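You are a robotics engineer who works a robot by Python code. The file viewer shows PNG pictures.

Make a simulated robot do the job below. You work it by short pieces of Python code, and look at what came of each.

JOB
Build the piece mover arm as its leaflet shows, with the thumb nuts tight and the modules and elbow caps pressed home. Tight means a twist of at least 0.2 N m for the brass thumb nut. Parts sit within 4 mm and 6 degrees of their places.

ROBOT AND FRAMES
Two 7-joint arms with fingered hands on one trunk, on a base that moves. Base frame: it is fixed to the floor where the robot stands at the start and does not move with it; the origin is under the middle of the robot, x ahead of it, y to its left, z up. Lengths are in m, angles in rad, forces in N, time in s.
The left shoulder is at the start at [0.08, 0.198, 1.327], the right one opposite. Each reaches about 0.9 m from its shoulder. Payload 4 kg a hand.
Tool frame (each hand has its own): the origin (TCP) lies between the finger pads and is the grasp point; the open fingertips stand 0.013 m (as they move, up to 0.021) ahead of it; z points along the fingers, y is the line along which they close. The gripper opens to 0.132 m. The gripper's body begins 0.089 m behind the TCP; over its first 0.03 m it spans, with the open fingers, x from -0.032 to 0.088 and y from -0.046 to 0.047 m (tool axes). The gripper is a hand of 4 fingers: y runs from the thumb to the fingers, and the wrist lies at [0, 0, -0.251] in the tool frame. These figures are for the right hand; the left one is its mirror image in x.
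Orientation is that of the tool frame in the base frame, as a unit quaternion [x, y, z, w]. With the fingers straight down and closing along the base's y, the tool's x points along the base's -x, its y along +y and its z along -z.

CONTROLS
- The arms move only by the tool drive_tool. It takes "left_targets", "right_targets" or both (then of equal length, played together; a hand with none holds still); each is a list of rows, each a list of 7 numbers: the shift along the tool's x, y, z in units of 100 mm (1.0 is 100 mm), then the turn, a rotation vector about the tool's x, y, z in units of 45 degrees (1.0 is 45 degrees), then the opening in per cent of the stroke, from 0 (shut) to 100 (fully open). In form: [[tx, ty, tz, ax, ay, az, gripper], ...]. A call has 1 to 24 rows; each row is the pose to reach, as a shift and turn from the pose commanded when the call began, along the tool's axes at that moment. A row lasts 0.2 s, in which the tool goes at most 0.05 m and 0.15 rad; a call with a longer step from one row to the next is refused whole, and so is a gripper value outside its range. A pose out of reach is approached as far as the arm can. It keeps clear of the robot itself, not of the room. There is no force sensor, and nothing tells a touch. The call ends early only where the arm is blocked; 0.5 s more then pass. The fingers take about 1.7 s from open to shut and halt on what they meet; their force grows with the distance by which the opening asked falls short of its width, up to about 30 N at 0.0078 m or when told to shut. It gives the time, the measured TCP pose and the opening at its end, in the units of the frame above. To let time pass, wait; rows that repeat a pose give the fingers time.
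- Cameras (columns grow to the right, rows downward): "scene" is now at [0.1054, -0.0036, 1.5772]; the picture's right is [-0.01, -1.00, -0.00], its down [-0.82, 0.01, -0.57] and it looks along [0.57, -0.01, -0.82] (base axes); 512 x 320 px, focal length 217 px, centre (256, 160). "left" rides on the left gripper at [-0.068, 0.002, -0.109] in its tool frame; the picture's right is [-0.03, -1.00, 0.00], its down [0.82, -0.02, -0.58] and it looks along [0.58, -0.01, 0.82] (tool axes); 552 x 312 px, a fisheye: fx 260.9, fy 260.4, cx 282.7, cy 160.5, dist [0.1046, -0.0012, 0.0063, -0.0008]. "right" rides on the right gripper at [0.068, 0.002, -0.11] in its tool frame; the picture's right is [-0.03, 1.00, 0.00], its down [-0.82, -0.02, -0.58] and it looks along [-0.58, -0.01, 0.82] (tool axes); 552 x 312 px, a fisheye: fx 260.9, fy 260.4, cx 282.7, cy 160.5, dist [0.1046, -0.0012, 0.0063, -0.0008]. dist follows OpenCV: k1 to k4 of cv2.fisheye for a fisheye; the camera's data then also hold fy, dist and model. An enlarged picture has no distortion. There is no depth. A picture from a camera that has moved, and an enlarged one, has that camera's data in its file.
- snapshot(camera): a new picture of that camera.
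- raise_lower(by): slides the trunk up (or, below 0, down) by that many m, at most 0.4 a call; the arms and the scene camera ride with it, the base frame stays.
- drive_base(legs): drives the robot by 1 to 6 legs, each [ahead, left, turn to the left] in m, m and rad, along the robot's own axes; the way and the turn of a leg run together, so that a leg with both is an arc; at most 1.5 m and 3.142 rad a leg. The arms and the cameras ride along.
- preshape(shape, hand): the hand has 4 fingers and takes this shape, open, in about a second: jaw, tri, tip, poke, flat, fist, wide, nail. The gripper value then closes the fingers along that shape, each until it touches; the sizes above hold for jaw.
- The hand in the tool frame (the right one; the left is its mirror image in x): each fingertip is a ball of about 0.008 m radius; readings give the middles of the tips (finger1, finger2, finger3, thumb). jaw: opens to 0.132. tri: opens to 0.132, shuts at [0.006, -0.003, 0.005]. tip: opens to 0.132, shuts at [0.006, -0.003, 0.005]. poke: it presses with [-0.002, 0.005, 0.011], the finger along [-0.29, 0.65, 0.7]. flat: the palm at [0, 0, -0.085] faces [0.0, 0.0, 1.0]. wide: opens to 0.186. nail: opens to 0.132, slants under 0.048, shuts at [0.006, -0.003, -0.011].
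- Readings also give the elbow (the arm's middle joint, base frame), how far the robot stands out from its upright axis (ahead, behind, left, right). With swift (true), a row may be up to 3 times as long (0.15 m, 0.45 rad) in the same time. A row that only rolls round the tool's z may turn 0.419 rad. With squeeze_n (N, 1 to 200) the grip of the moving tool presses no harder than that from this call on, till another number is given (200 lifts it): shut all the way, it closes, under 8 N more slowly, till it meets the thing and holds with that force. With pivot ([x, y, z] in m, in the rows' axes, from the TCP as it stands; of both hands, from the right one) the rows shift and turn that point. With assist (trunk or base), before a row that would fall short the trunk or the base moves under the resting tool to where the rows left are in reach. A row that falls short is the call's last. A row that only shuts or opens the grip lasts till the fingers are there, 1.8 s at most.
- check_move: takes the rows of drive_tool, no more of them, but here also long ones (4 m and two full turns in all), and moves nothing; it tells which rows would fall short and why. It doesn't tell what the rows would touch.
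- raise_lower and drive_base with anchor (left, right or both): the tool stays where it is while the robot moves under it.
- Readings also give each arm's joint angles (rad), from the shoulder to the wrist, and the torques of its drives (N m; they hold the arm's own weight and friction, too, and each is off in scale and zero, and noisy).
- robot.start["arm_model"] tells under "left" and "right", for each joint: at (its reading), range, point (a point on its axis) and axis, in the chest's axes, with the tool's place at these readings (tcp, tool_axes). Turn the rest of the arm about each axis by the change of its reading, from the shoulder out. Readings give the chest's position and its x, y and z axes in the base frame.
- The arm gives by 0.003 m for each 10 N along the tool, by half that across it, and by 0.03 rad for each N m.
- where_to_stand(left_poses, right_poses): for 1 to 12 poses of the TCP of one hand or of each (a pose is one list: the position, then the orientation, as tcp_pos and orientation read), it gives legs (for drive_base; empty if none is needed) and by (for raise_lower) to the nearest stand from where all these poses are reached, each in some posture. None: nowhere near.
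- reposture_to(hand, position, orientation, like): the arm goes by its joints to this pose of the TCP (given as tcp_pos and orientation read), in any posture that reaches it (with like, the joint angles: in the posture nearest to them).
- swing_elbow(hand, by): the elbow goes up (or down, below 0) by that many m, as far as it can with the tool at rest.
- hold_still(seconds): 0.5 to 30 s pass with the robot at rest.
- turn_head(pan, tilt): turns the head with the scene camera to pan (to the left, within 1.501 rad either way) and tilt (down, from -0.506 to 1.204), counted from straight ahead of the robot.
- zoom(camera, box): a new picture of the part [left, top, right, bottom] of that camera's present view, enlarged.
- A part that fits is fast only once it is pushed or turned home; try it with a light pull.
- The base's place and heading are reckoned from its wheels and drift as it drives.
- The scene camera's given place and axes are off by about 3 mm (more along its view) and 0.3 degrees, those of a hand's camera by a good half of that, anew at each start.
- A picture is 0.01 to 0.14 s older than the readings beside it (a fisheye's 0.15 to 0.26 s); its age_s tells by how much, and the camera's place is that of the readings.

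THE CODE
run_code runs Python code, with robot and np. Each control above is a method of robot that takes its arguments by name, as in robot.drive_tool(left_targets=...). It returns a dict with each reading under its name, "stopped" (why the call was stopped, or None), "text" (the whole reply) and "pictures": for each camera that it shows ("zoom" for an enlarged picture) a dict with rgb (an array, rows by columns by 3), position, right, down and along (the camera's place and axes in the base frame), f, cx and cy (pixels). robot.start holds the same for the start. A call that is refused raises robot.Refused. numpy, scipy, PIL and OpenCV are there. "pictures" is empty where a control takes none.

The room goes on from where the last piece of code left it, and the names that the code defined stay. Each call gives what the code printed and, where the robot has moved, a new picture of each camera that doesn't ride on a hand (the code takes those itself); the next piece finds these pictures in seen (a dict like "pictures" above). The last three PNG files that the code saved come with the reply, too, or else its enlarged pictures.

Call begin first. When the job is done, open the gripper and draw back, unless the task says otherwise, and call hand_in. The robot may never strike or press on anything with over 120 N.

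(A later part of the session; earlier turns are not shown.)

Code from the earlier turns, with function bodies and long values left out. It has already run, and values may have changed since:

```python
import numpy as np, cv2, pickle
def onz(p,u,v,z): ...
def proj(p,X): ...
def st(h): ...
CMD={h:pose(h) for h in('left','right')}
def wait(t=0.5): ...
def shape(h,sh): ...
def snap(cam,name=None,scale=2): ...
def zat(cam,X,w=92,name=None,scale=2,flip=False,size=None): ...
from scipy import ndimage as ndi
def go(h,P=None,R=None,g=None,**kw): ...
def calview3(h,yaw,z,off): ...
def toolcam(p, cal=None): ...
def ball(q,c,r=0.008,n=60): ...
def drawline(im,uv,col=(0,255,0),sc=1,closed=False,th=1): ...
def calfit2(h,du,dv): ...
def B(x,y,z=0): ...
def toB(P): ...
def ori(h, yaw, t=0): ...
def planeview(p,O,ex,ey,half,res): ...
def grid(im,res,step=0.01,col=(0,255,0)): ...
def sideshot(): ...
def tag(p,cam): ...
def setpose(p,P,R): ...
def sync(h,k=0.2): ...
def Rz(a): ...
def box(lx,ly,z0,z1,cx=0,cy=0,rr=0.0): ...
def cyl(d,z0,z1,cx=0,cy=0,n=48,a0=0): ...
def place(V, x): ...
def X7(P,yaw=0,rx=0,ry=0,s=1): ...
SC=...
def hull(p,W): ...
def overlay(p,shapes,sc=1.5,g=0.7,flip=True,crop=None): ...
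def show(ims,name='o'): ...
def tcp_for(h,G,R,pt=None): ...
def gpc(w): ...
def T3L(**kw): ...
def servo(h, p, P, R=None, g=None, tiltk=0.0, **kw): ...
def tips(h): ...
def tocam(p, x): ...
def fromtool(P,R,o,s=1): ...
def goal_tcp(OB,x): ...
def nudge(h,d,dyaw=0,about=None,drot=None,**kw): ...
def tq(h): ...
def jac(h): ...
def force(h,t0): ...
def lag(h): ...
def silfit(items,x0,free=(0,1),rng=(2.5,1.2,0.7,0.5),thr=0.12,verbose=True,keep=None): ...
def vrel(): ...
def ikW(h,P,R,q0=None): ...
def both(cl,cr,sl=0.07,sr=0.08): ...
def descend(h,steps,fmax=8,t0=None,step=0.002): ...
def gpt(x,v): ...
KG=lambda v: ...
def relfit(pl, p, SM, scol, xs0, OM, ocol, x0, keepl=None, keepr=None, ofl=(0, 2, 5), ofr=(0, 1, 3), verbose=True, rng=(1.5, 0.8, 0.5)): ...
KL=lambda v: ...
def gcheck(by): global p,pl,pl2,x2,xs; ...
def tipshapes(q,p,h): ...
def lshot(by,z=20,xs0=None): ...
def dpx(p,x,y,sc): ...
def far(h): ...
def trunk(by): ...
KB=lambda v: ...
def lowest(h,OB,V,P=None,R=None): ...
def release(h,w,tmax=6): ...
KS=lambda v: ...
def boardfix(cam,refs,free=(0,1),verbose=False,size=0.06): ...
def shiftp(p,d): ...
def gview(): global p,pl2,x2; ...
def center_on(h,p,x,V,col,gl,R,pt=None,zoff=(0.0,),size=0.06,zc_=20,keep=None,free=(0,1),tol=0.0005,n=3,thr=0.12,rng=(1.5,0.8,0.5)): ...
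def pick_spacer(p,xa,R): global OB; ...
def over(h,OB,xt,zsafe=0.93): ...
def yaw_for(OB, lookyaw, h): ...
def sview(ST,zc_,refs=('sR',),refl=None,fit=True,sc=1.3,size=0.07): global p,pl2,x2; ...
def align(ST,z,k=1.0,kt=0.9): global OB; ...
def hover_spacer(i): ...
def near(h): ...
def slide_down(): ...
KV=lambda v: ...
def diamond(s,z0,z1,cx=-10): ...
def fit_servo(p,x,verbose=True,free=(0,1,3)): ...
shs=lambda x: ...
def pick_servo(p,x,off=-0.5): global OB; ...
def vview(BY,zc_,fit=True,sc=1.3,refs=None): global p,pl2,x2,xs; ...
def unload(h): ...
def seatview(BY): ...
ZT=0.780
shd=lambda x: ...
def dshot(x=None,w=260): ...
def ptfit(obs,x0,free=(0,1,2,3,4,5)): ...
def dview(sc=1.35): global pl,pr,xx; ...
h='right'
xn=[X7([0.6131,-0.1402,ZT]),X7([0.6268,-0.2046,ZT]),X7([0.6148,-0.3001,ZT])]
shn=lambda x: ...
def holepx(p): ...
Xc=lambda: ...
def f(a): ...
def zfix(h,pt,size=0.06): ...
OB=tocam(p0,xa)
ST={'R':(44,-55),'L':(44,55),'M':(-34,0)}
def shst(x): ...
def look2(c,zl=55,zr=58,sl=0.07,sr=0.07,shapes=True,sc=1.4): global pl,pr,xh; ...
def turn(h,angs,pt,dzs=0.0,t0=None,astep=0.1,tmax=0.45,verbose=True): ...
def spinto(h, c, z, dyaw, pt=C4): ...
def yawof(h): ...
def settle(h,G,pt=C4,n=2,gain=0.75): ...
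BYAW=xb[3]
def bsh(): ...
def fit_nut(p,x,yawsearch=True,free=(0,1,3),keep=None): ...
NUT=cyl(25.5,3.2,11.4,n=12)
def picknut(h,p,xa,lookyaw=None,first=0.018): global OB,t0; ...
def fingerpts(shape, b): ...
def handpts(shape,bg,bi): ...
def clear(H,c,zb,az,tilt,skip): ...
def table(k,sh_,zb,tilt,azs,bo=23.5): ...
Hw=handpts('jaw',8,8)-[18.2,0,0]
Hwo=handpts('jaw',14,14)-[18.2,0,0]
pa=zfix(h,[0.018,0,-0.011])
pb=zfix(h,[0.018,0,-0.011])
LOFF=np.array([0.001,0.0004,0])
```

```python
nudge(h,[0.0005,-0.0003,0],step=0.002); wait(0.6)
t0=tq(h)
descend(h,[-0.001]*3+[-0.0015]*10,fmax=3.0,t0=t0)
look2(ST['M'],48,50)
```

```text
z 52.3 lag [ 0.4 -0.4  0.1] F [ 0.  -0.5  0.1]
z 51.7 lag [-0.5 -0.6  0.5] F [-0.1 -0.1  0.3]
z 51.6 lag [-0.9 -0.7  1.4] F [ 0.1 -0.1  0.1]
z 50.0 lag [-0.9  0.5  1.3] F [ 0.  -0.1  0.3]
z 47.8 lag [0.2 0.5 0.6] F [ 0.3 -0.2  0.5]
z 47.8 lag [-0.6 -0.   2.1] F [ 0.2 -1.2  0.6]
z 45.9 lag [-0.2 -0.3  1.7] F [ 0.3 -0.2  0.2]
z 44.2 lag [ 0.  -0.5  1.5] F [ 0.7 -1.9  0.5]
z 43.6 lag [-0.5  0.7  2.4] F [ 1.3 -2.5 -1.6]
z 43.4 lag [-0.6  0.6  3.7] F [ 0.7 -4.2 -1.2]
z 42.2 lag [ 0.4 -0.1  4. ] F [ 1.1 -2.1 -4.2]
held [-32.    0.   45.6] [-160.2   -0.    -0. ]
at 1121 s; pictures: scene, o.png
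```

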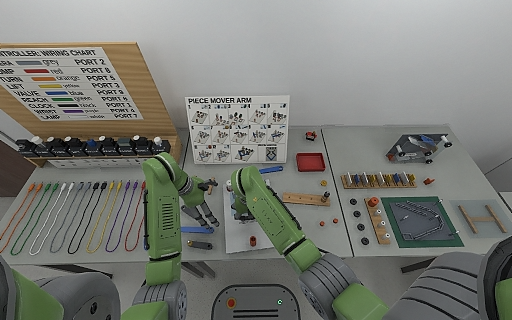

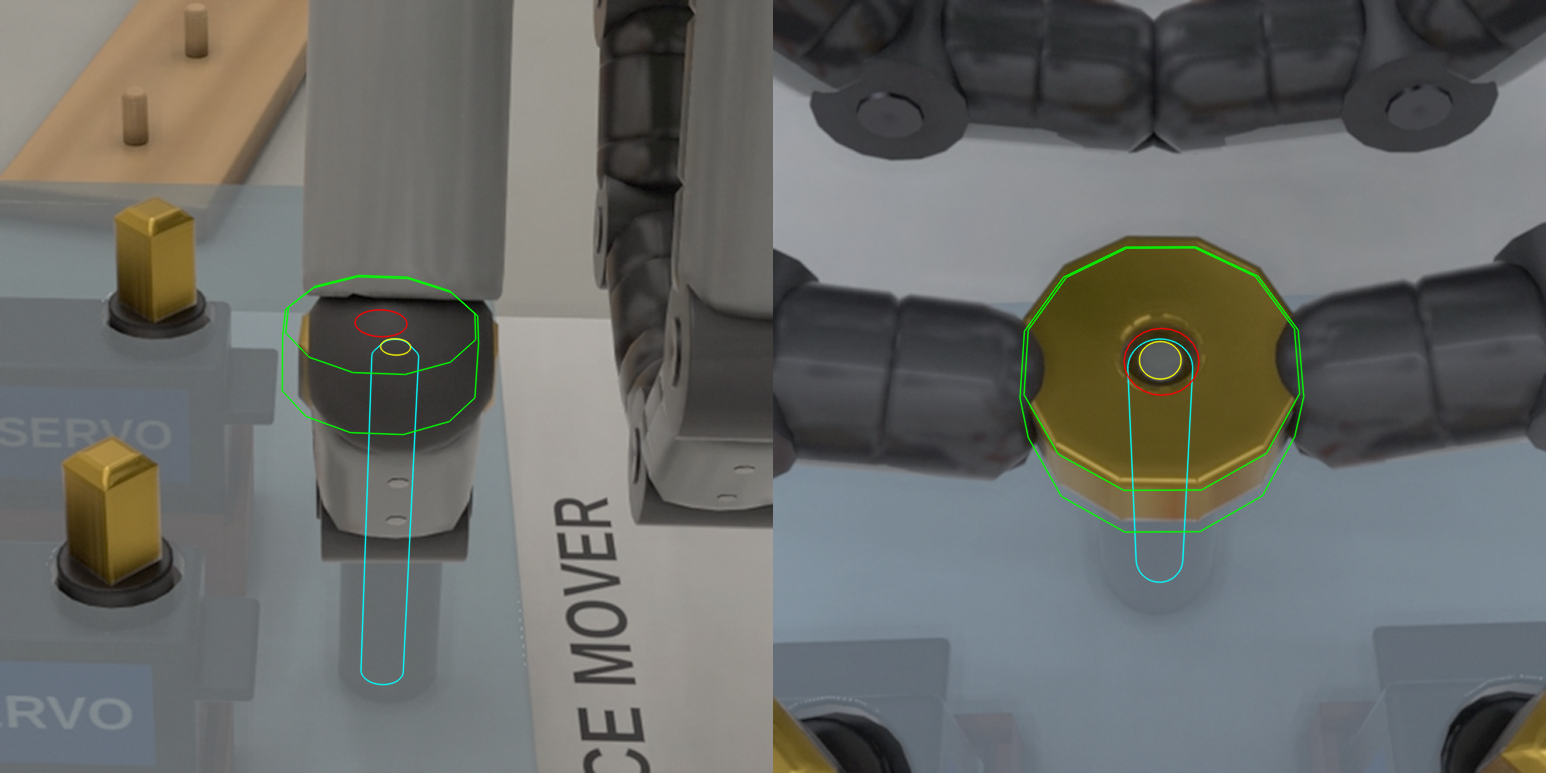

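```python
turn(h,[-10,-10],OB[0],t0=t0)
nudge(h,[0,0,0.002],step=0.002); release(h,0.032)
nudge(h,[0,0,0.02],step=0.005); nudge(h,[0,0,0.07],step=0.02); wait(0.5)
pl=zat('left',B(*ST['M'],50),size=0.05); pls=shiftp(pl,LOFF)
xM=silfit([(pls,cyl(25.2,3.2,11.6),'gold')],X7(B(*ST['M'],44)),(0,2),thr=0.1); print(toB(xM[:3]))
show([overlay(pls,[],sc=1.2),overlay(pls,shst(X7(B(*ST['M'])))+shn(xM),sc=1.2)],'o2')
shape(h,'jaw'); go(h,g=gpc(0.034))
G=gpt(xn[2],[0,0,9.8])
P,R=CMD[h]; spinto(h,toB(G)[:2],130,-yawof(h),pt=near(h)); sync(h,0.4)
go(h,tcp_for(h,G+[0,0,0.05],ori(h,0)),ori(h,0),step=0.02); wait(0.8); st(h)
p=zat(h,gpt(xn[2],[0,0,8]),size=0.06); xa=fit_nut(p,xn[2])
show([overlay(p,[],sc=1.2),overlay(p,shn(xa),sc=1.2)],'o'); pr=snap('right','r',2)
```

```text
yaw 176 pt [-33.3   1.7  45.6] lag [-0.8  0.8  4.5] dyaw 0.3 F [ 0.8 -3.  -3.9] T7 0.09 q7 -1.58 w 9.1
yaw 166 pt [-32.9  -0.3  44.8] lag [-0.2 -1.   3.7] dyaw -0.1 F [ 0.5 -2.6 -3.8] T7 0.05 q7 -1.40 w 9.1
released after 0 [[18.3, 23.8, -11.1], [-17.8, 24.7, -11.6], [-18.3, -24.1, -10.0], [17.7, -24.8, -11.3]]
fit [480.8  18.5 832.1] ang [0. 0. 0.] s 1.000 d [-0.6  0.   0.1] n 47/96 med 0.12
[-34.5499   0.0624  44.0594]
right t=1140.8 [ 0.6339 -0.2988  0.8445] z [ 0.004  -0.0004 -1.    ] yaw 0.2 w 0.0339 q [0.209 0.332 0.398 0.927 2.466 2.028 0.682]
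fit [ 614.7 -299.5  780. ] ang [6.6 0.  0. ] s 1.000 d [ 0.4 -0.1  0. ] n 97/114 med 0.07
at 1141 s; pictures: scene, o2.png, o.png, r.png
```

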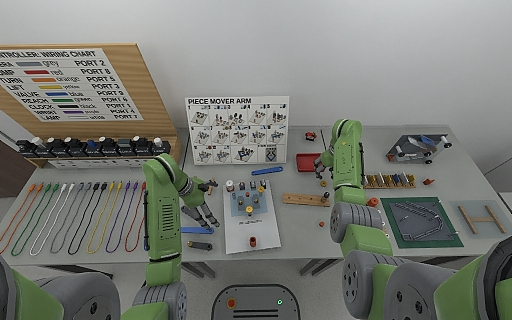

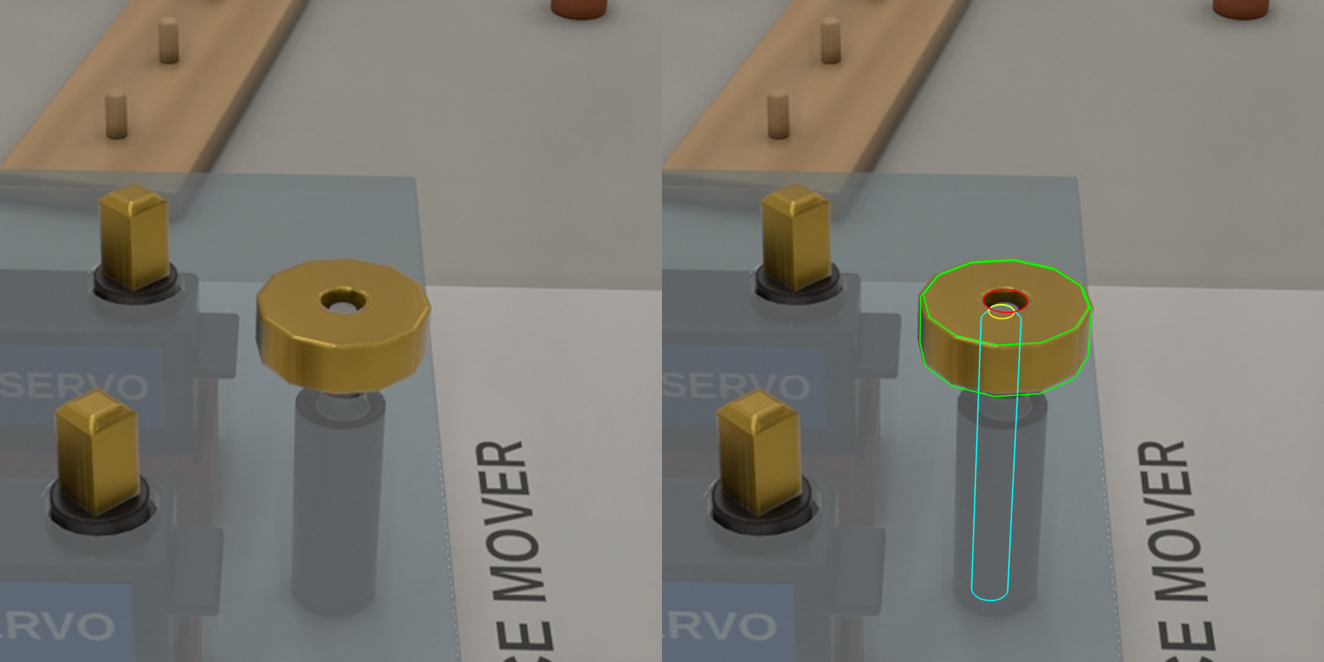

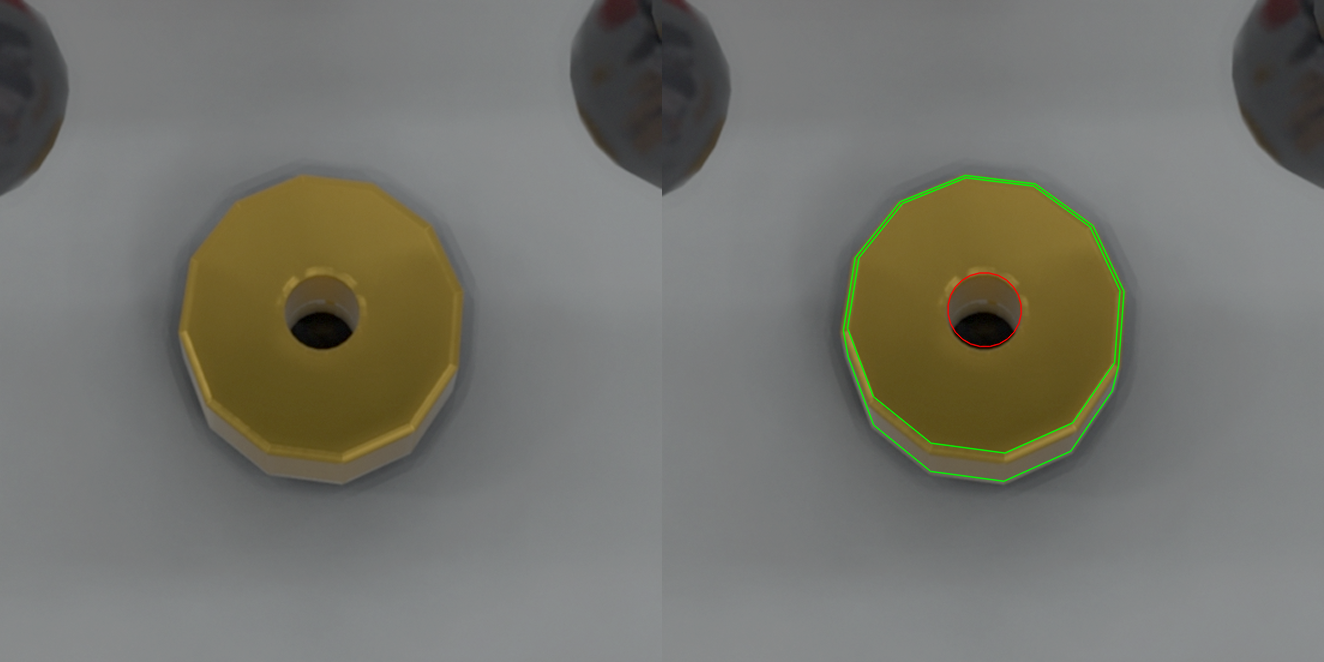

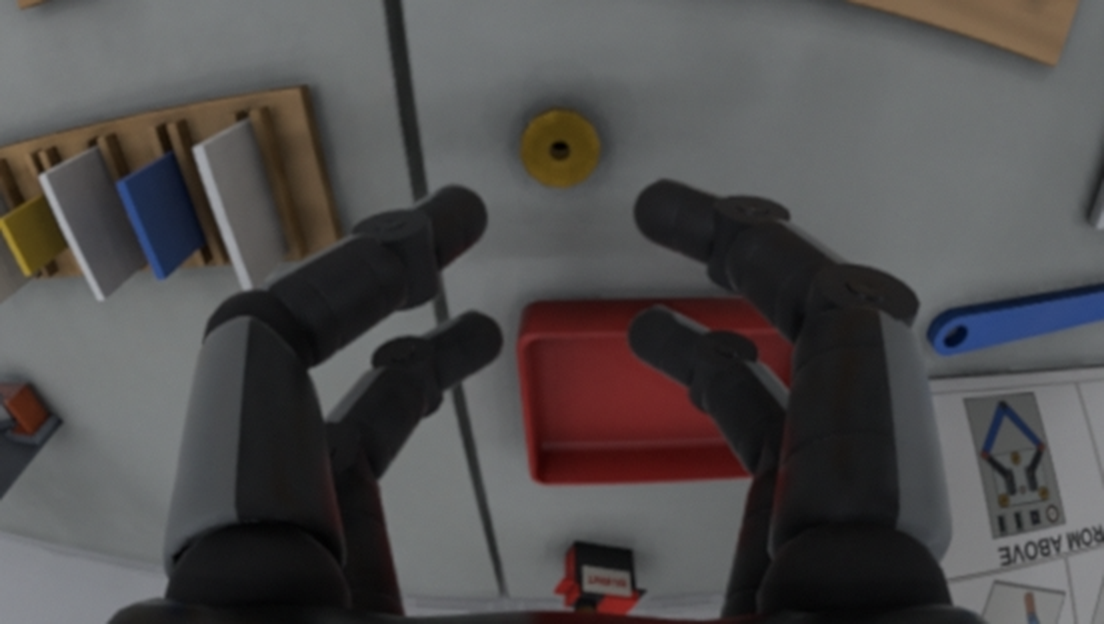

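```python
JPT=np.array([0.0182,0,0.005])
def picknut(h,p,xa,PT,zb,lookyaw=None,first=0.018):
    global OB,t0
    ly=((xa[3]-15+15)%30)-15 if lookyaw is None else lookyaw
    R=ori(h,ly); G=lambda dz: np.r_[xa[:2],ZT+zb+dz]
    if first:
        servo(h,p,tcp_for(h,G(first),R,PT),R,step=0.01); wait(0.7)
        p=zat(h,gpt(xa,[0,0,8]),size=0.06); xa=fit_nut(p,xa,yawsearch=False)
    servo(h,p,tcp_for(h,G(0.003),R,PT),R,step=0.005); wait(0.7)
    t0=tq(h); descend(h,[-0.001]*7,fmax=1.2,t0=t0)
    nudge(h,[0,0,0.0012],step=0.002); wait(0.5)
    for i in range(4):
        p=zat(h,gpt(xa,[0,0,8]),size=0.06); xa=fit_nut(p,xa,yawsearch=False); e=tcp_for(h,G(0),R,PT)-p['P']; print('err',(e*1000).round(1))
        if np.abs(e[:2]).max()<0.0006 or i==3: break
        nudge(h,[0.7*e[0],0.7*e[1],0],step=0.002); wait(0.5)
    go(h,g=0,squeeze_n=12); wait(1.5); print(tips(h),force(h,t0).round(1))
    p=zat(h,gpt(xa,[0,0,8]),size=0.06); xa=fit_nut(p,xa,yawsearch=False); OB=tocam(p,xa); print('in hand',(OB[0]*1000).round(1))
    return p,xa
go(h,g=gpc(0.031))
p,xa=picknut(h,p,xa,JPT,0.0097)
nudge(h,[0,0,0.004],step=0.002); wait(0.5); pa=zfix(h,[0.018,0,0.005]); wait(8); pb=zfix(h,[0.018,0,0.005]); print(holepx(pa),holepx(pb),tips(h))
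show([overlay(p,shn(xa),sc=1.0),overlay(pa,[],sc=1.0),overlay(pb,[],sc=1.0)],'o')
```

```text
fit [ 615.4 -300.1  780. ] ang [6.1 0.  0. ] s 1.000 d [-0.3  0.1  0. ] n 48/107 med 0.14
z 9.5 lag [-0.7  0.3  1.1] F [-0.1  0.  -0. ]
z 7.1 lag [ 1.3  0.8 -0.3] F [-0.   0.1 -0.1]
z 6.1 lag [-1.  -0.  -0.3] F [-0.2  0.   0.4]
z 5.4 lag [-0.8  0.2 -0. ] F [ 0.4  0.6 -1.8]
fit [ 615.5 -300.3  780. ] ang [5.8 0.  0. ] s 1.000 d [-0.3  0.1  0. ] n 42/106 med 0.15
err [-0.2  0.1  0.4]
[[18.2, 18.9, 4.6], [-18.4, 7.1, 4.6], [-17.3, -4.2, 5.3], [17.9, -16.4, 5.5]] [0.1 0.1 0.4]
fit [ 616.3 -298.4  780. ] ang [7.5 0.  0. ] s 1.000 d [-0.3  0.1  0. ] n 36/106 med 0.12
in hand [18.3  1.6 14.9]
(np.float64(291.5), np.float64(277.0), 1477) (np.float64(291.0), np.float64(276.8), 1580) [[18.2, 18.9, 4.6], [-18.4, 7.1, 4.6], [-17.3, -4.2, 5.3], [17.9, -16.4, 5.5]]
at 1162 s; pictures: scene, o.png
```

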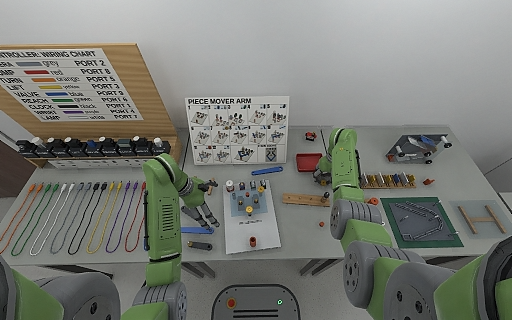

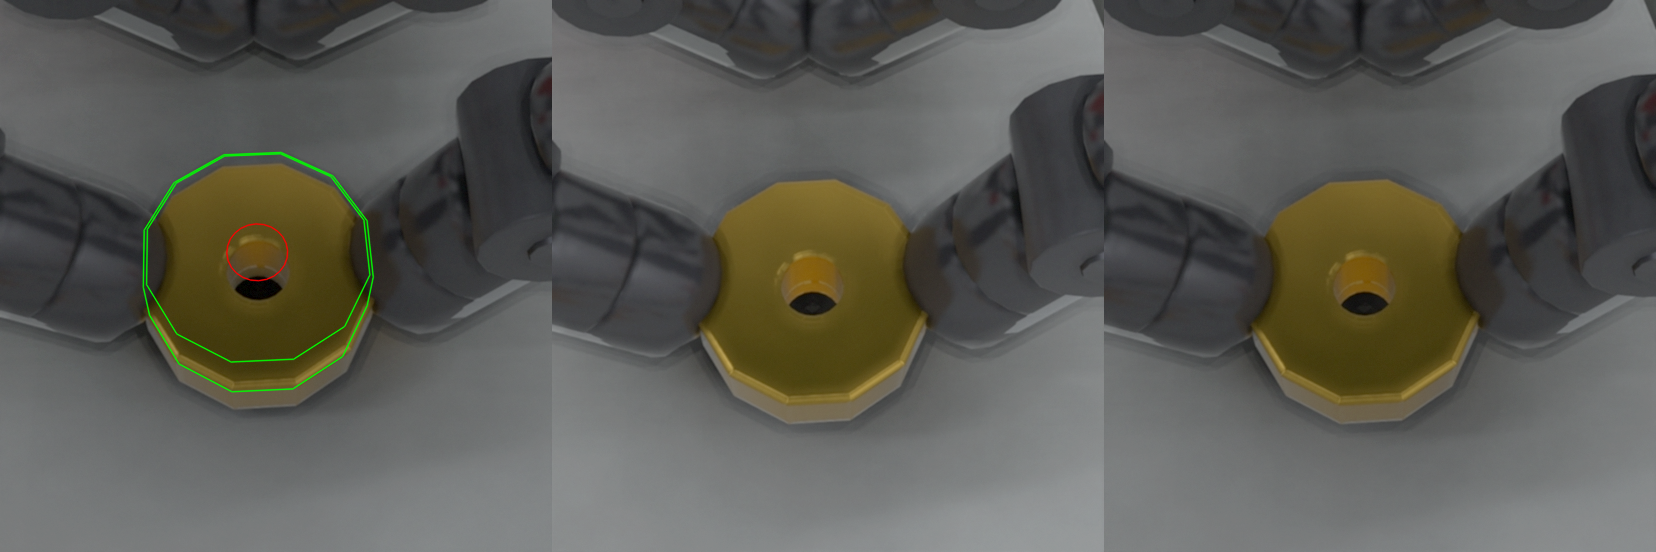

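```python
t0=tq(h); descend(h,[-0.001]*6,fmax=1.5,t0=t0)
nudge(h,[0,0,0.0012],step=0.002); release(h,0.031); wait(0.5)
p=zat(h,gpt(xa,[0,0,8]),size=0.06)
im=np.asarray(p['rgb']).astype(np.float32); s=SC['gold'](im)
s2=(im[...,0]-im[...,2])/(im.sum(2)+10)
print(np.percentile(s,[5,50,95]),np.percentile(s2,[5,50,80,95]))
g3=lambda a: np.repeat((np.clip(a,0,1)*255).astype(np.uint8)[::-1,::-1,None],3,2)
show([overlay(p,shn(xa),sc=1.0),g3(s),g3(s2*2.5)],'o')
```

```text
z 10.6 lag [0.6 1.7 1. ] F [ 0.   0.1 -0.1]
z 9.6 lag [-0.6  0.3  1. ] F [-0.1  0.2  0. ]
z 8.1 lag [-0.5  1.6  0.5] F [-0.2  0.1  0.2]
z 8.1 lag [-0.4  0.4  1.5] F [-0.2  0.1 -0.1]
z 8.0 lag [-0.3  0.1  2.4] F [-0.   0.1  0.1]
z 5.7 lag [-0.3 -0.1  1.1] F [-0.3  0.1 -0.1]
released after 0 [[18.6, 23.6, 4.2], [-17.5, 22.9, 5.0], [-18.4, -22.9, 5.8], [17.3, -22.8, 4.8]]
[0.1 0.1 0.9] [-0.0233 -0.0085  0.0046  0.3793]
at 1171 s; pictures: scene, o.png
```

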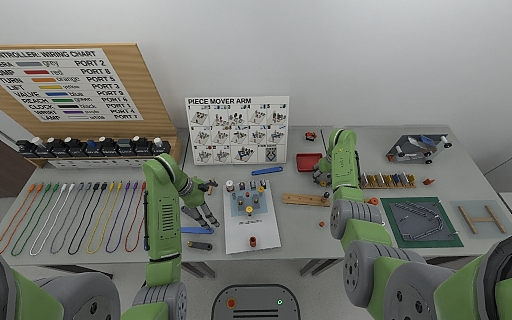

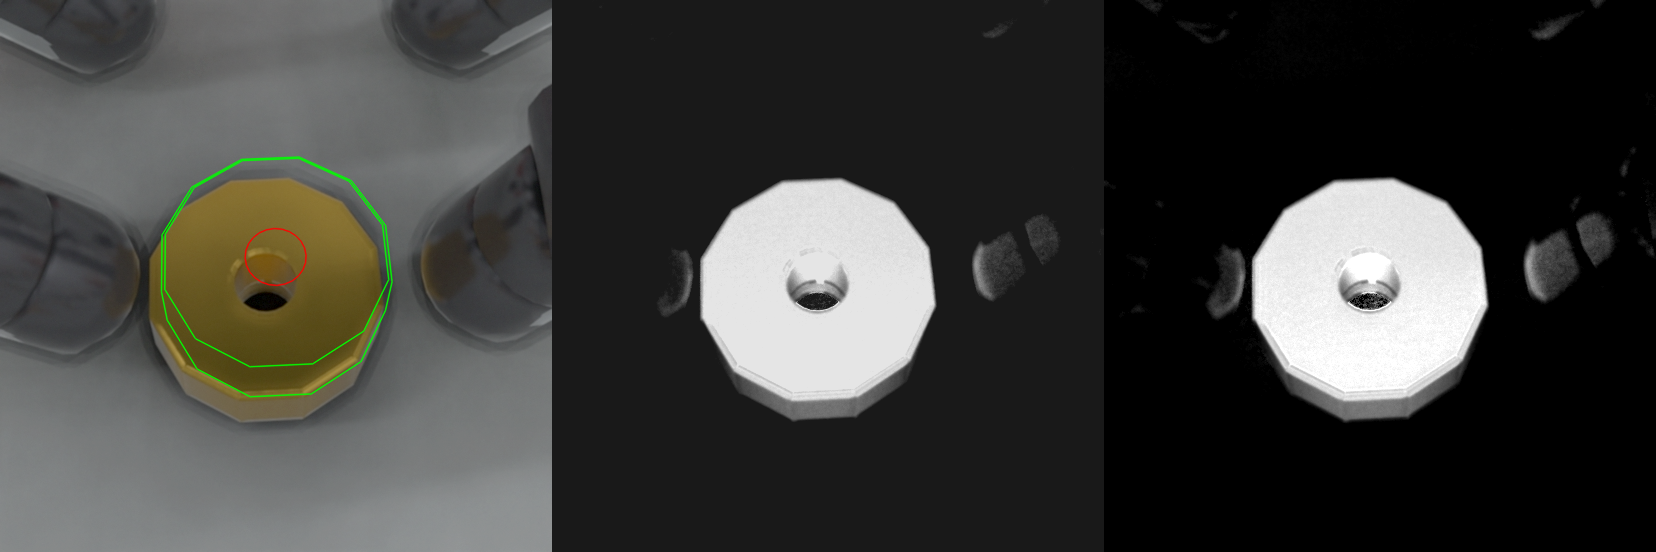

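```python
SC['gold2']=lambda I:np.clip(((I[...,0]+I[...,1]-2*I[...,2])/(I.sum(-1)+20)*1.5-0.10)*4,0,0.9)
def hmask(p,W,shape):
    uv,idx=hull(p,W); m=np.zeros(shape,np.uint8); cv2.fillPoly(m,[np.round((uv[idx]-0.5)*16).astype(np.int32)],255,cv2.LINE_AA,4); return m/255.
def fit_nut(p,x,yawsearch=True,free=(0,1,3),keep=None,verbose=True):
    x=np.array(x,float); s=SC['gold2'](np.asarray(p['rgb']).astype(np.float32)).astype(np.float32)
    m=ndi.binary_fill_holes(ndi.binary_opening(s>0.45,iterations=3)).astype(np.float32)-0.45
    T=hmask(p,place(cyl(25.1,3.2,11.4),x),m.shape).astype(np.float32)
    yy,xx=np.nonzero(T>0); T=T[yy.min():yy.max()+1,xx.min():xx.max()+1]
    c=cv2.matchTemplate(m,T,cv2.TM_CCORR); v,u=np.unravel_index(np.argmax(c),c.shape)
    X=gpt(x,[0,0,7.3]); uv=proj(p,X); X2=onz(p,uv[0]+u-xx.min(),uv[1]+v-yy.min(),X[2])
    if np.linalg.norm(X2-X)<0.012: x[:2]+=(X2-X)[:2]
    if yawsearch:
        best=[]
        for a in np.arange(0,30,1.5):
            y=x.copy(); y[3]=a; best.append((np.sum(hmask(p,place(NUT,y),m.shape)*m),a))
        x[3]=max(best)[1]
    return silfit([(p,NUT,'gold2')],x,free,rng=(0.8,0.5),keep=keep,verbose=verbose)
xa=fit_nut(p,xa); im0=overlay(p,shn(xa),sc=1.0)
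nudge(h,[0,0,0.003],step=0.002); wait(0.5); p=zat(h,gpt(xa,[0,0,8]),size=0.06); xa=fit_nut(p,xa)
p,xa=picknut(h,p,xa,JPT,0.0097,first=0)
nudge(h,[0,0,0.004],step=0.002); wait(0.5); pa=zfix(h,[0.018,0,0.005]); wait(5); pb=zfix(h,[0.018,0,0.005]); print(holepx(pa),holepx(pb),tips(h))
show([im0,overlay(p,shn(xa),sc=1.0),overlay(pb,[],sc=1.0)],'o')
```

```text
fit [ 614.  -296.9  780. ] ang [8.1 0.  0. ] s 1.000 d [-0. -0.  0.] n 96/107 med 0.07
fit [ 614.1 -297.1  780. ] ang [8.1 0.  0. ] s 1.000 d [-0. -0.  0.] n 88/107 med 0.06
z 10.1 lag [-0.1  1.   1.9] F [-0.1 -0.   0.2]
z 7.8 lag [0.  0.1 0.6] F [-0.3  0.   0.2]
z 7.4 lag [-0.3  0.6  1.2] F [-0.3 -0.   0.3]
z 7.4 lag [1.2 0.2 2.2] F [-0.6  0.  -0.1]
z 7.2 lag [1.3 0.2 3. ] F [ 0.4 -0.5 -2.7]
fit [ 614.3 -297.7  780. ] ang [8.2 0.  0. ] s 1.000 d [-0. -0.  0.] n 83/106 med 0.14
err [-0.6 -0.  -0.2]
fit [ 614.2 -297.1  780. ] ang [7.9 0.  0. ] s 1.000 d [-0.1 -0.   0. ] n 88/106 med 0.08
err [0.4 0.3 0.2]
[[18.4, 17.6, 4.4], [-18.7, 6.8, 3.9], [-18.0, -4.0, 4.7], [17.1, -18.3, 5.0]] [-0.2  0.   0.5]
fit [ 614.1 -298.   780. ] ang [8.7 0.  0. ] s 1.000 d [0.  0.2 0. ] n 79/106 med 0.07
in hand [18.  -0.6 14.4]
(np.float64(270.2), np.float64(291.3), 2217) (np.float64(270.3), np.float64(291.6), 2175) [[18.4, 17.6, 4.4], [-18.7, 6.8, 3.9], [-18.0, -4.0, 4.7], [17.1, -18.3, 5.0]]
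at 1189 s; pictures: scene, o.png
```

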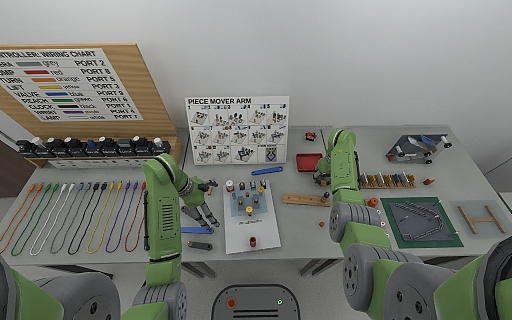

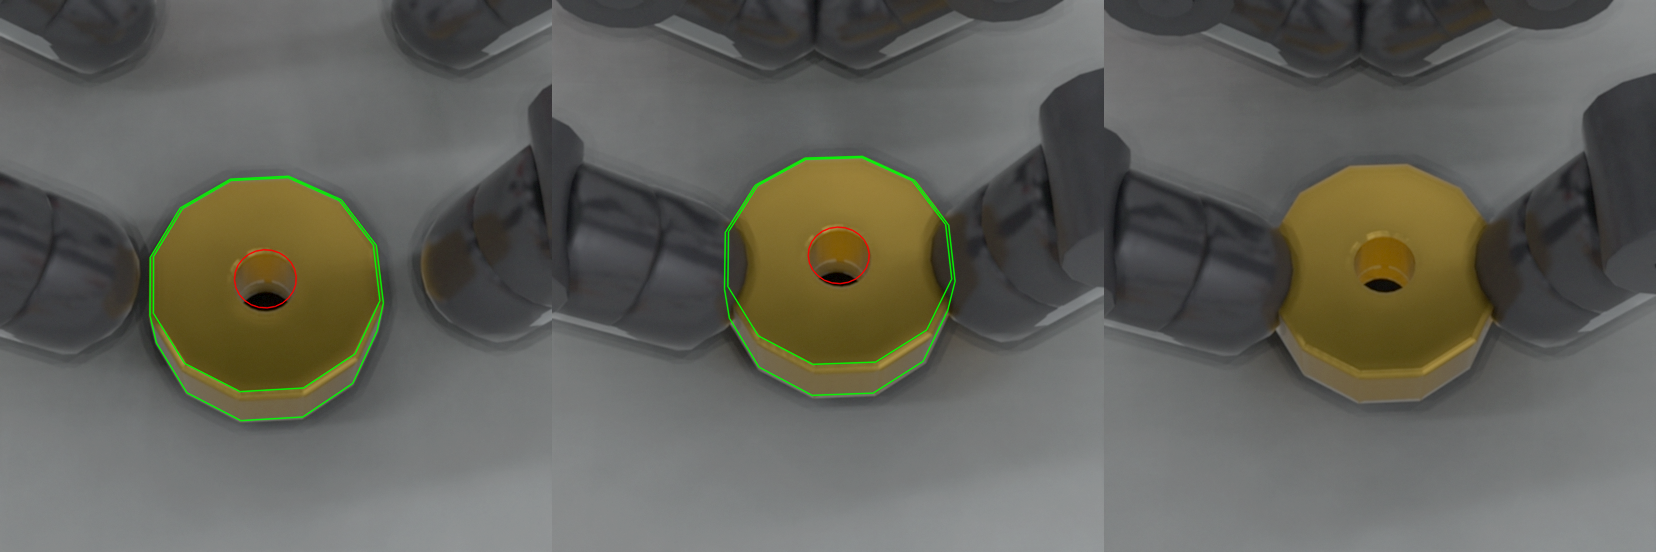

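```python
nudge(h,[0,0,0.125],step=0.015)
go('left',[0.535,0.25,0.905],ori('left',-90+BYAW,20),step=0.03)
spinto(h,ST['L'],125,142+BYAW-yawof(h),pt=OB[0]); sync(h,0.4); sync('left',0.4)
spinto(h,ST['L'],54+35,0,pt=OB[0]); st(h); st('left')
look2(ST['L'],72,65,0.09,0.08)
```

```text
right t=1199.1 [0.5382 0.0912 0.8917] z [-0.003   0.0033 -1.    ] yaw 148.3 w 0.0141 q [-0.623  0.141  0.789  0.792  2.409  2.133 -1.129]
left t=1199.1 [0.5353 0.249  0.9049] z [ 0.04   -0.3363 -0.9409] yaw 96.6 w 0.1311 q [ 0.335 -0.003  0.466  1.468  2.435  2.615 -1.157]
held [45.1 54.8 89.4] [164.1  -0.1   0. ]
at 1199 s; pictures: scene, o.png
```

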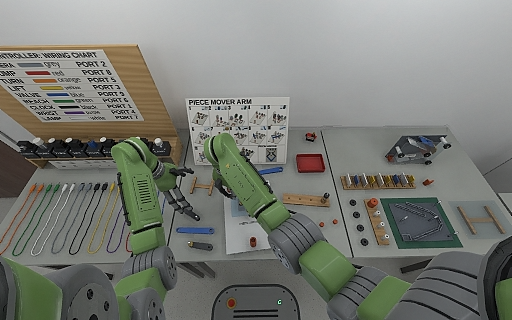

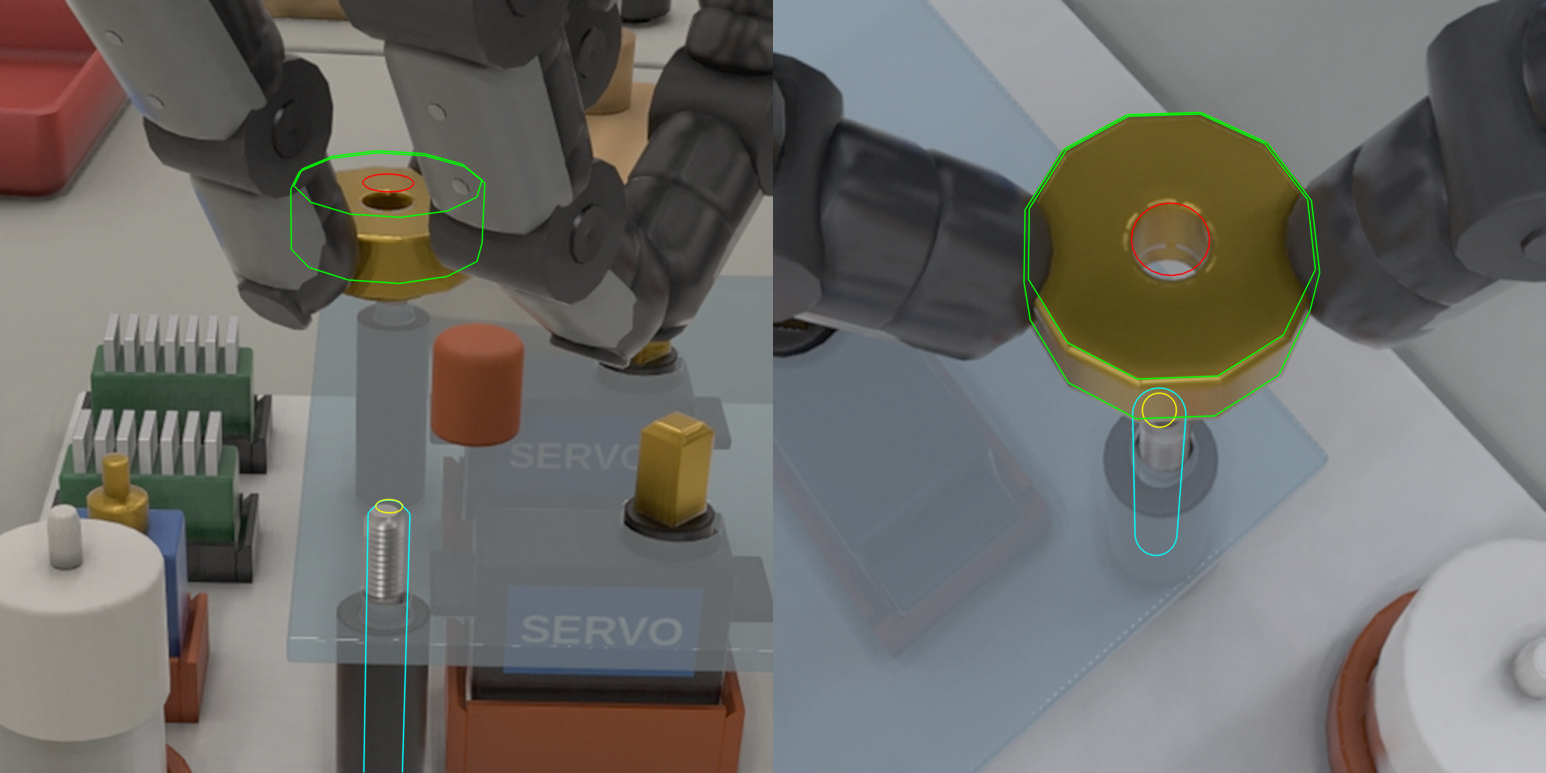

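```python
nudge(h,[-0.0008,0.0004,-0.030],step=0.008); wait(0.8)
look2(ST['L'])
```

```text
held [42.9 54.7 59.9] [164.2  -0.1   0.1]
at 1201 s; pictures: scene, o.png
```

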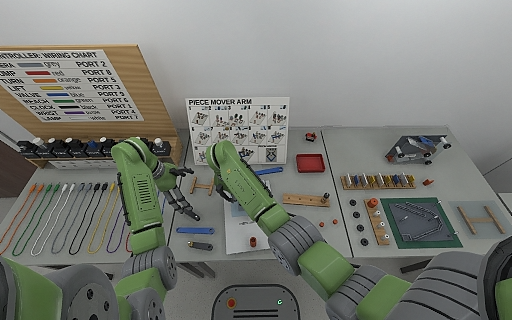

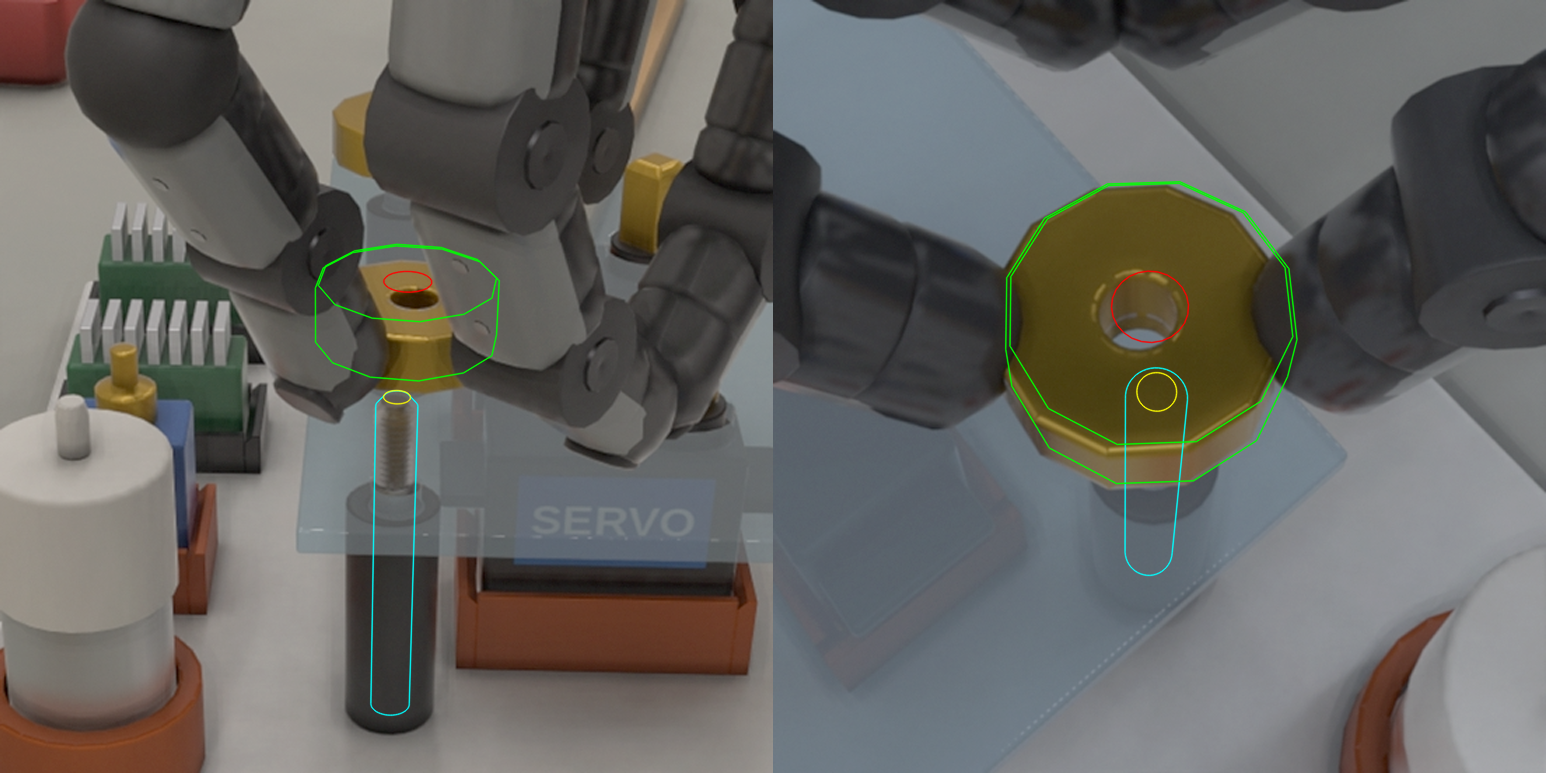

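```python
nudge(h,[0.0019,0.0009,-0.001],step=0.002); wait(0.8)
OB=(OB[0]+np.array([0,0.0008,0.0005]),OB[1])
look2(ST['L'])
```

```text
held [44.2 54.9 58. ] [164.1  -0.1   0.1]
at 1203 s; pictures: scene, o.png
```

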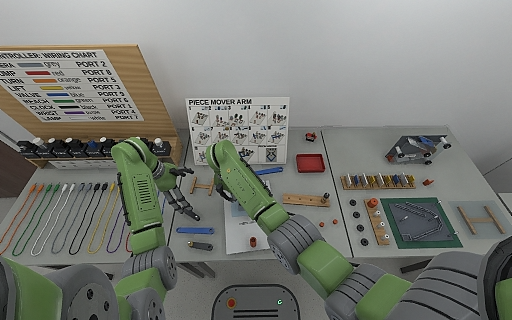

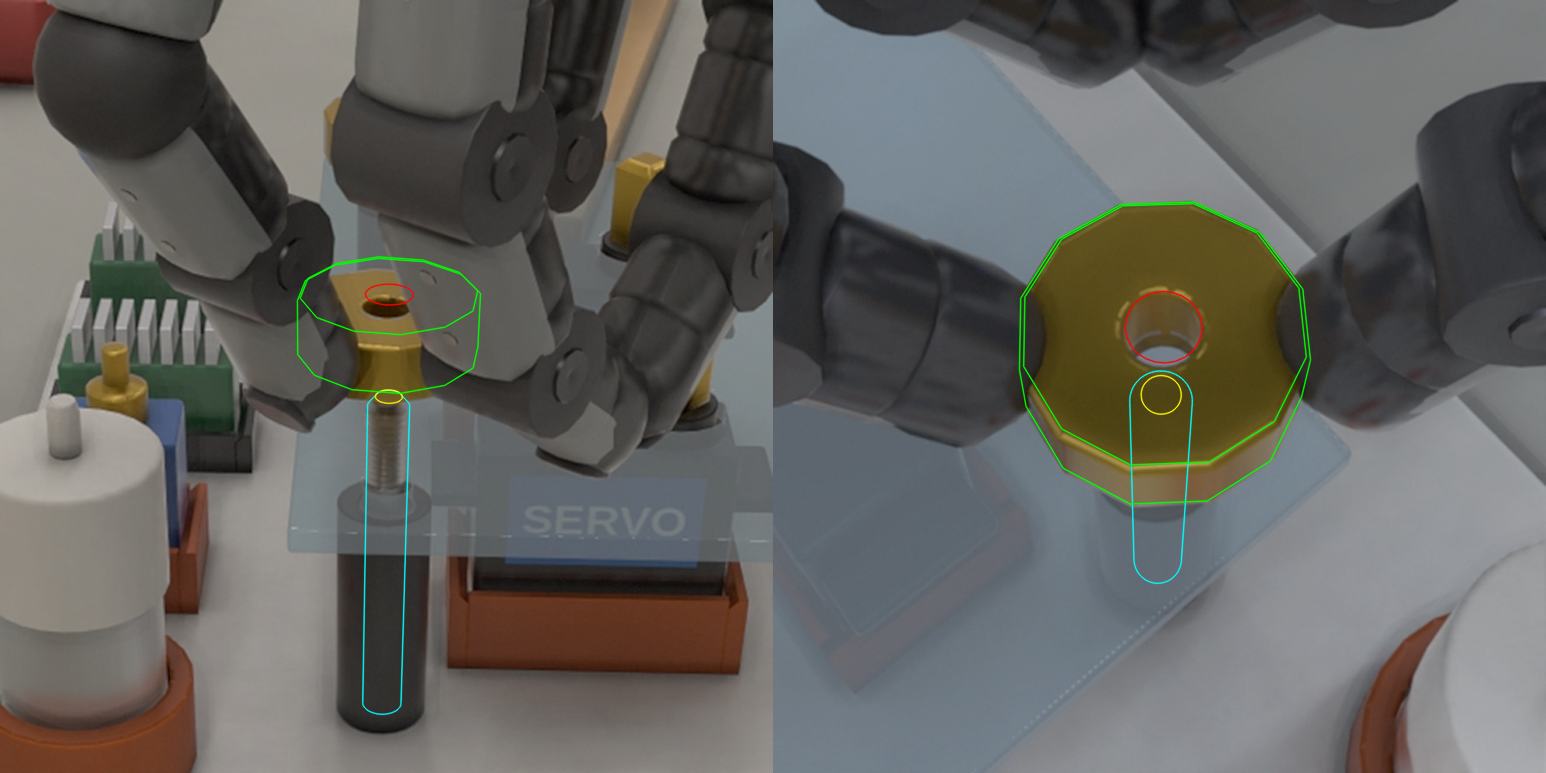

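```python
t0=tq(h)
descend(h,[-0.001]*3+[-0.0015]*10,fmax=3.0,t0=t0)
look2(ST['L'],48,50)
```

```text
z 71.3 lag [-0.5  1.1 -0.1] F [ 0.1  0.2 -0.1]
z 70.8 lag [-1.2  0.3  0.4] F [-0.   0.   0.1]
z 68.6 lag [-0.8 -0.6 -0.8] F [-0.1  0.1 -0.1]
z 69.1 lag [-0.9 -0.9  1.2] F [-0.1 -0.   0.1]
z 67.8 lag [0.1 0.6 1.4] F [ 0.3 -0.  -0.4]
z 65.2 lag [-0.1 -0.8  0.3] F [ 0.6  0.1 -0.3]
z 64.8 lag [0.7 0.1 1.4] F [ 0.2 -0.2 -0. ]
z 61.9 lag [-0.4 -0.2 -0. ] F [-0.1 -0.1  0.2]
z 60.2 lag [-0.4 -0.3 -0.2] F [-0.1 -0.3  0.4]
z 59.7 lag [-0.4 -0.3  0.8] F [ 0.2  0.1 -1.7]
z 58.9 lag [-0.6 -0.2  1.5] F [ 0.5  2.4 -4.7]
held [44.6 55.1 43.7] [164.   -0.2  -0.1]
at 1214 s; pictures: scene, o.png
```

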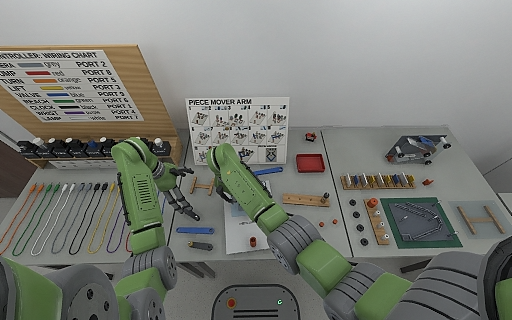

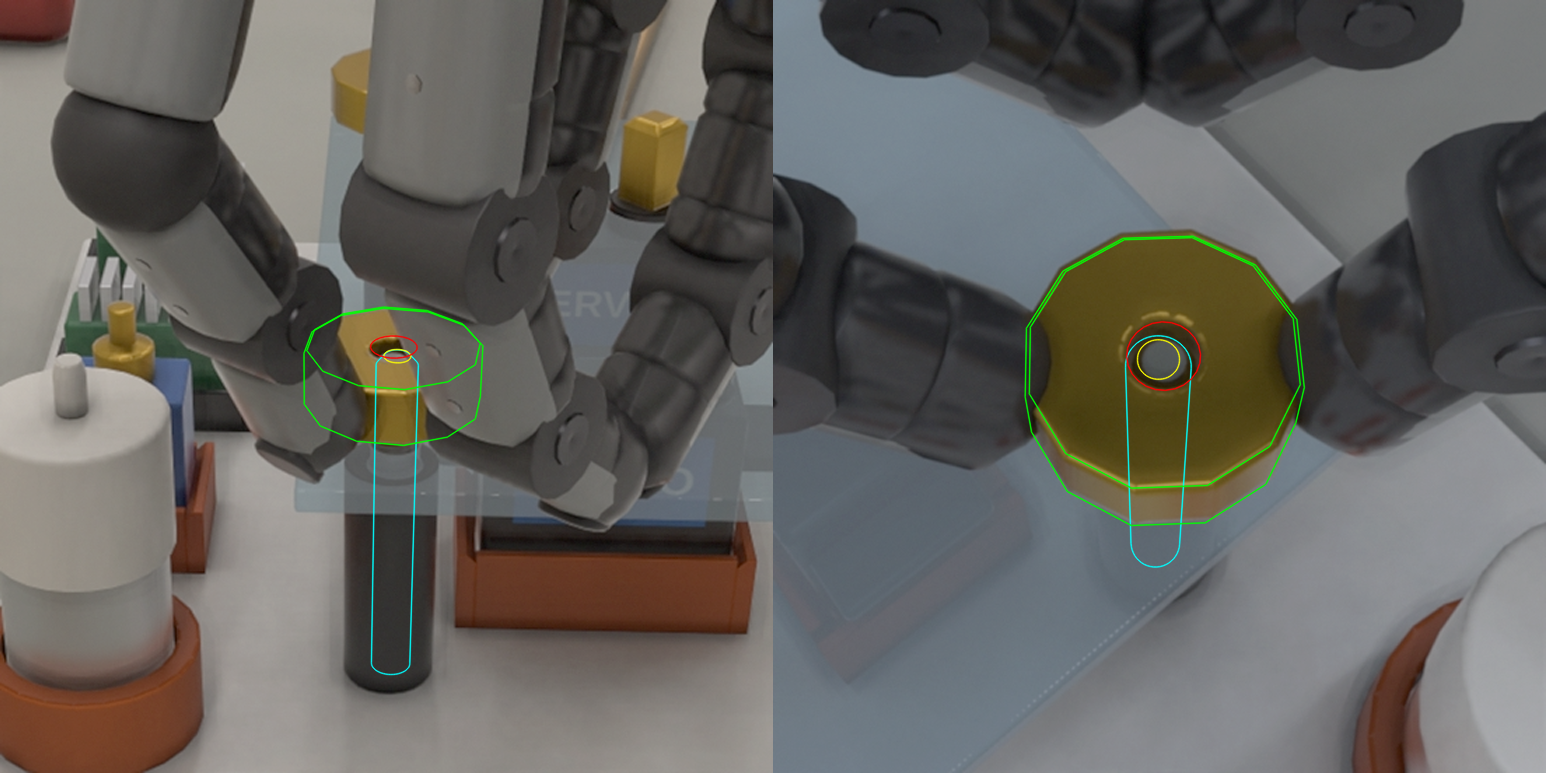

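```python
turn(h,[-5],OB[0],t0=t0)
nudge(h,[0,0,0.0015],step=0.002); release(h,0.030); print(force(h,t0).round(1))
nudge(h,[0,0,0.02],step=0.005); nudge(h,[0,0,0.04],step=0.02); wait(0.5)
spinto(h,ST['R'],100,25+BYAW-yawof(h),pt=JPT); sync(h,0.4)
go('left',[0.545,0.16,0.90],ori('left',-90+BYAW,20),step=0.03); wait(0.8); sync('left',0.4)
def nuth(k,size=0.05,ret=False):
    # height of a nut against its stud's tip, from the left camera
    q=shiftp(zat('left',B(*ST[k],50),size=size),LOFF)
    x=silfit([(q,cyl(25.2,3.2,11.6),'gold2')],X7(B(*ST[k],NZ[k])),(0,2),thr=0.1,verbose=False,rng=(2,1,0.6)); return q,x
NZ={'R':43.5,'L':44,'M':44}
ims=[]
for k in 'RL':
    q,x=nuth(k); print(k,toB(x[:3]).round(1)); ims.append(overlay(q,shst(X7(B(*ST[k])))+shn(x),sc=1.0))
p=zat(h,B(*ST['R'],51),size=0.06); xa=fit_nut(p,X7(B(*ST['R'],NZ['R']))); print(toB(xa[:3]).round(1))
show(ims+[overlay(p,shn(xa),sc=1.0)],'o')
```

```text
yaw 144 pt [44.7 54.4 44.5] lag [-0.  -1.   1.9] dyaw 0.1 F [ 0.3  2.2 -4.6] T7 -0.01 q7 -0.95 w 13.1
released after 0 [[17.6, 22.6, 5.0], [-17.9, 22.6, 4.4], [-18.0, -23.2, 5.4], [19.8, -23.5, 5.0]]
[ 0.1  0.2 -0.4]
R [ 43.4 -54.9  43.4]
L [43.9 55.  43.7]
fit [564.7 -27.1 831.5] ang [4.8 0.  0. ] s 1.000 d [0.  0.1 0. ] n 75/112 med 0.15
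[ 43.7 -54.7  43.5]
at 1226 s; pictures: scene, o.png
```

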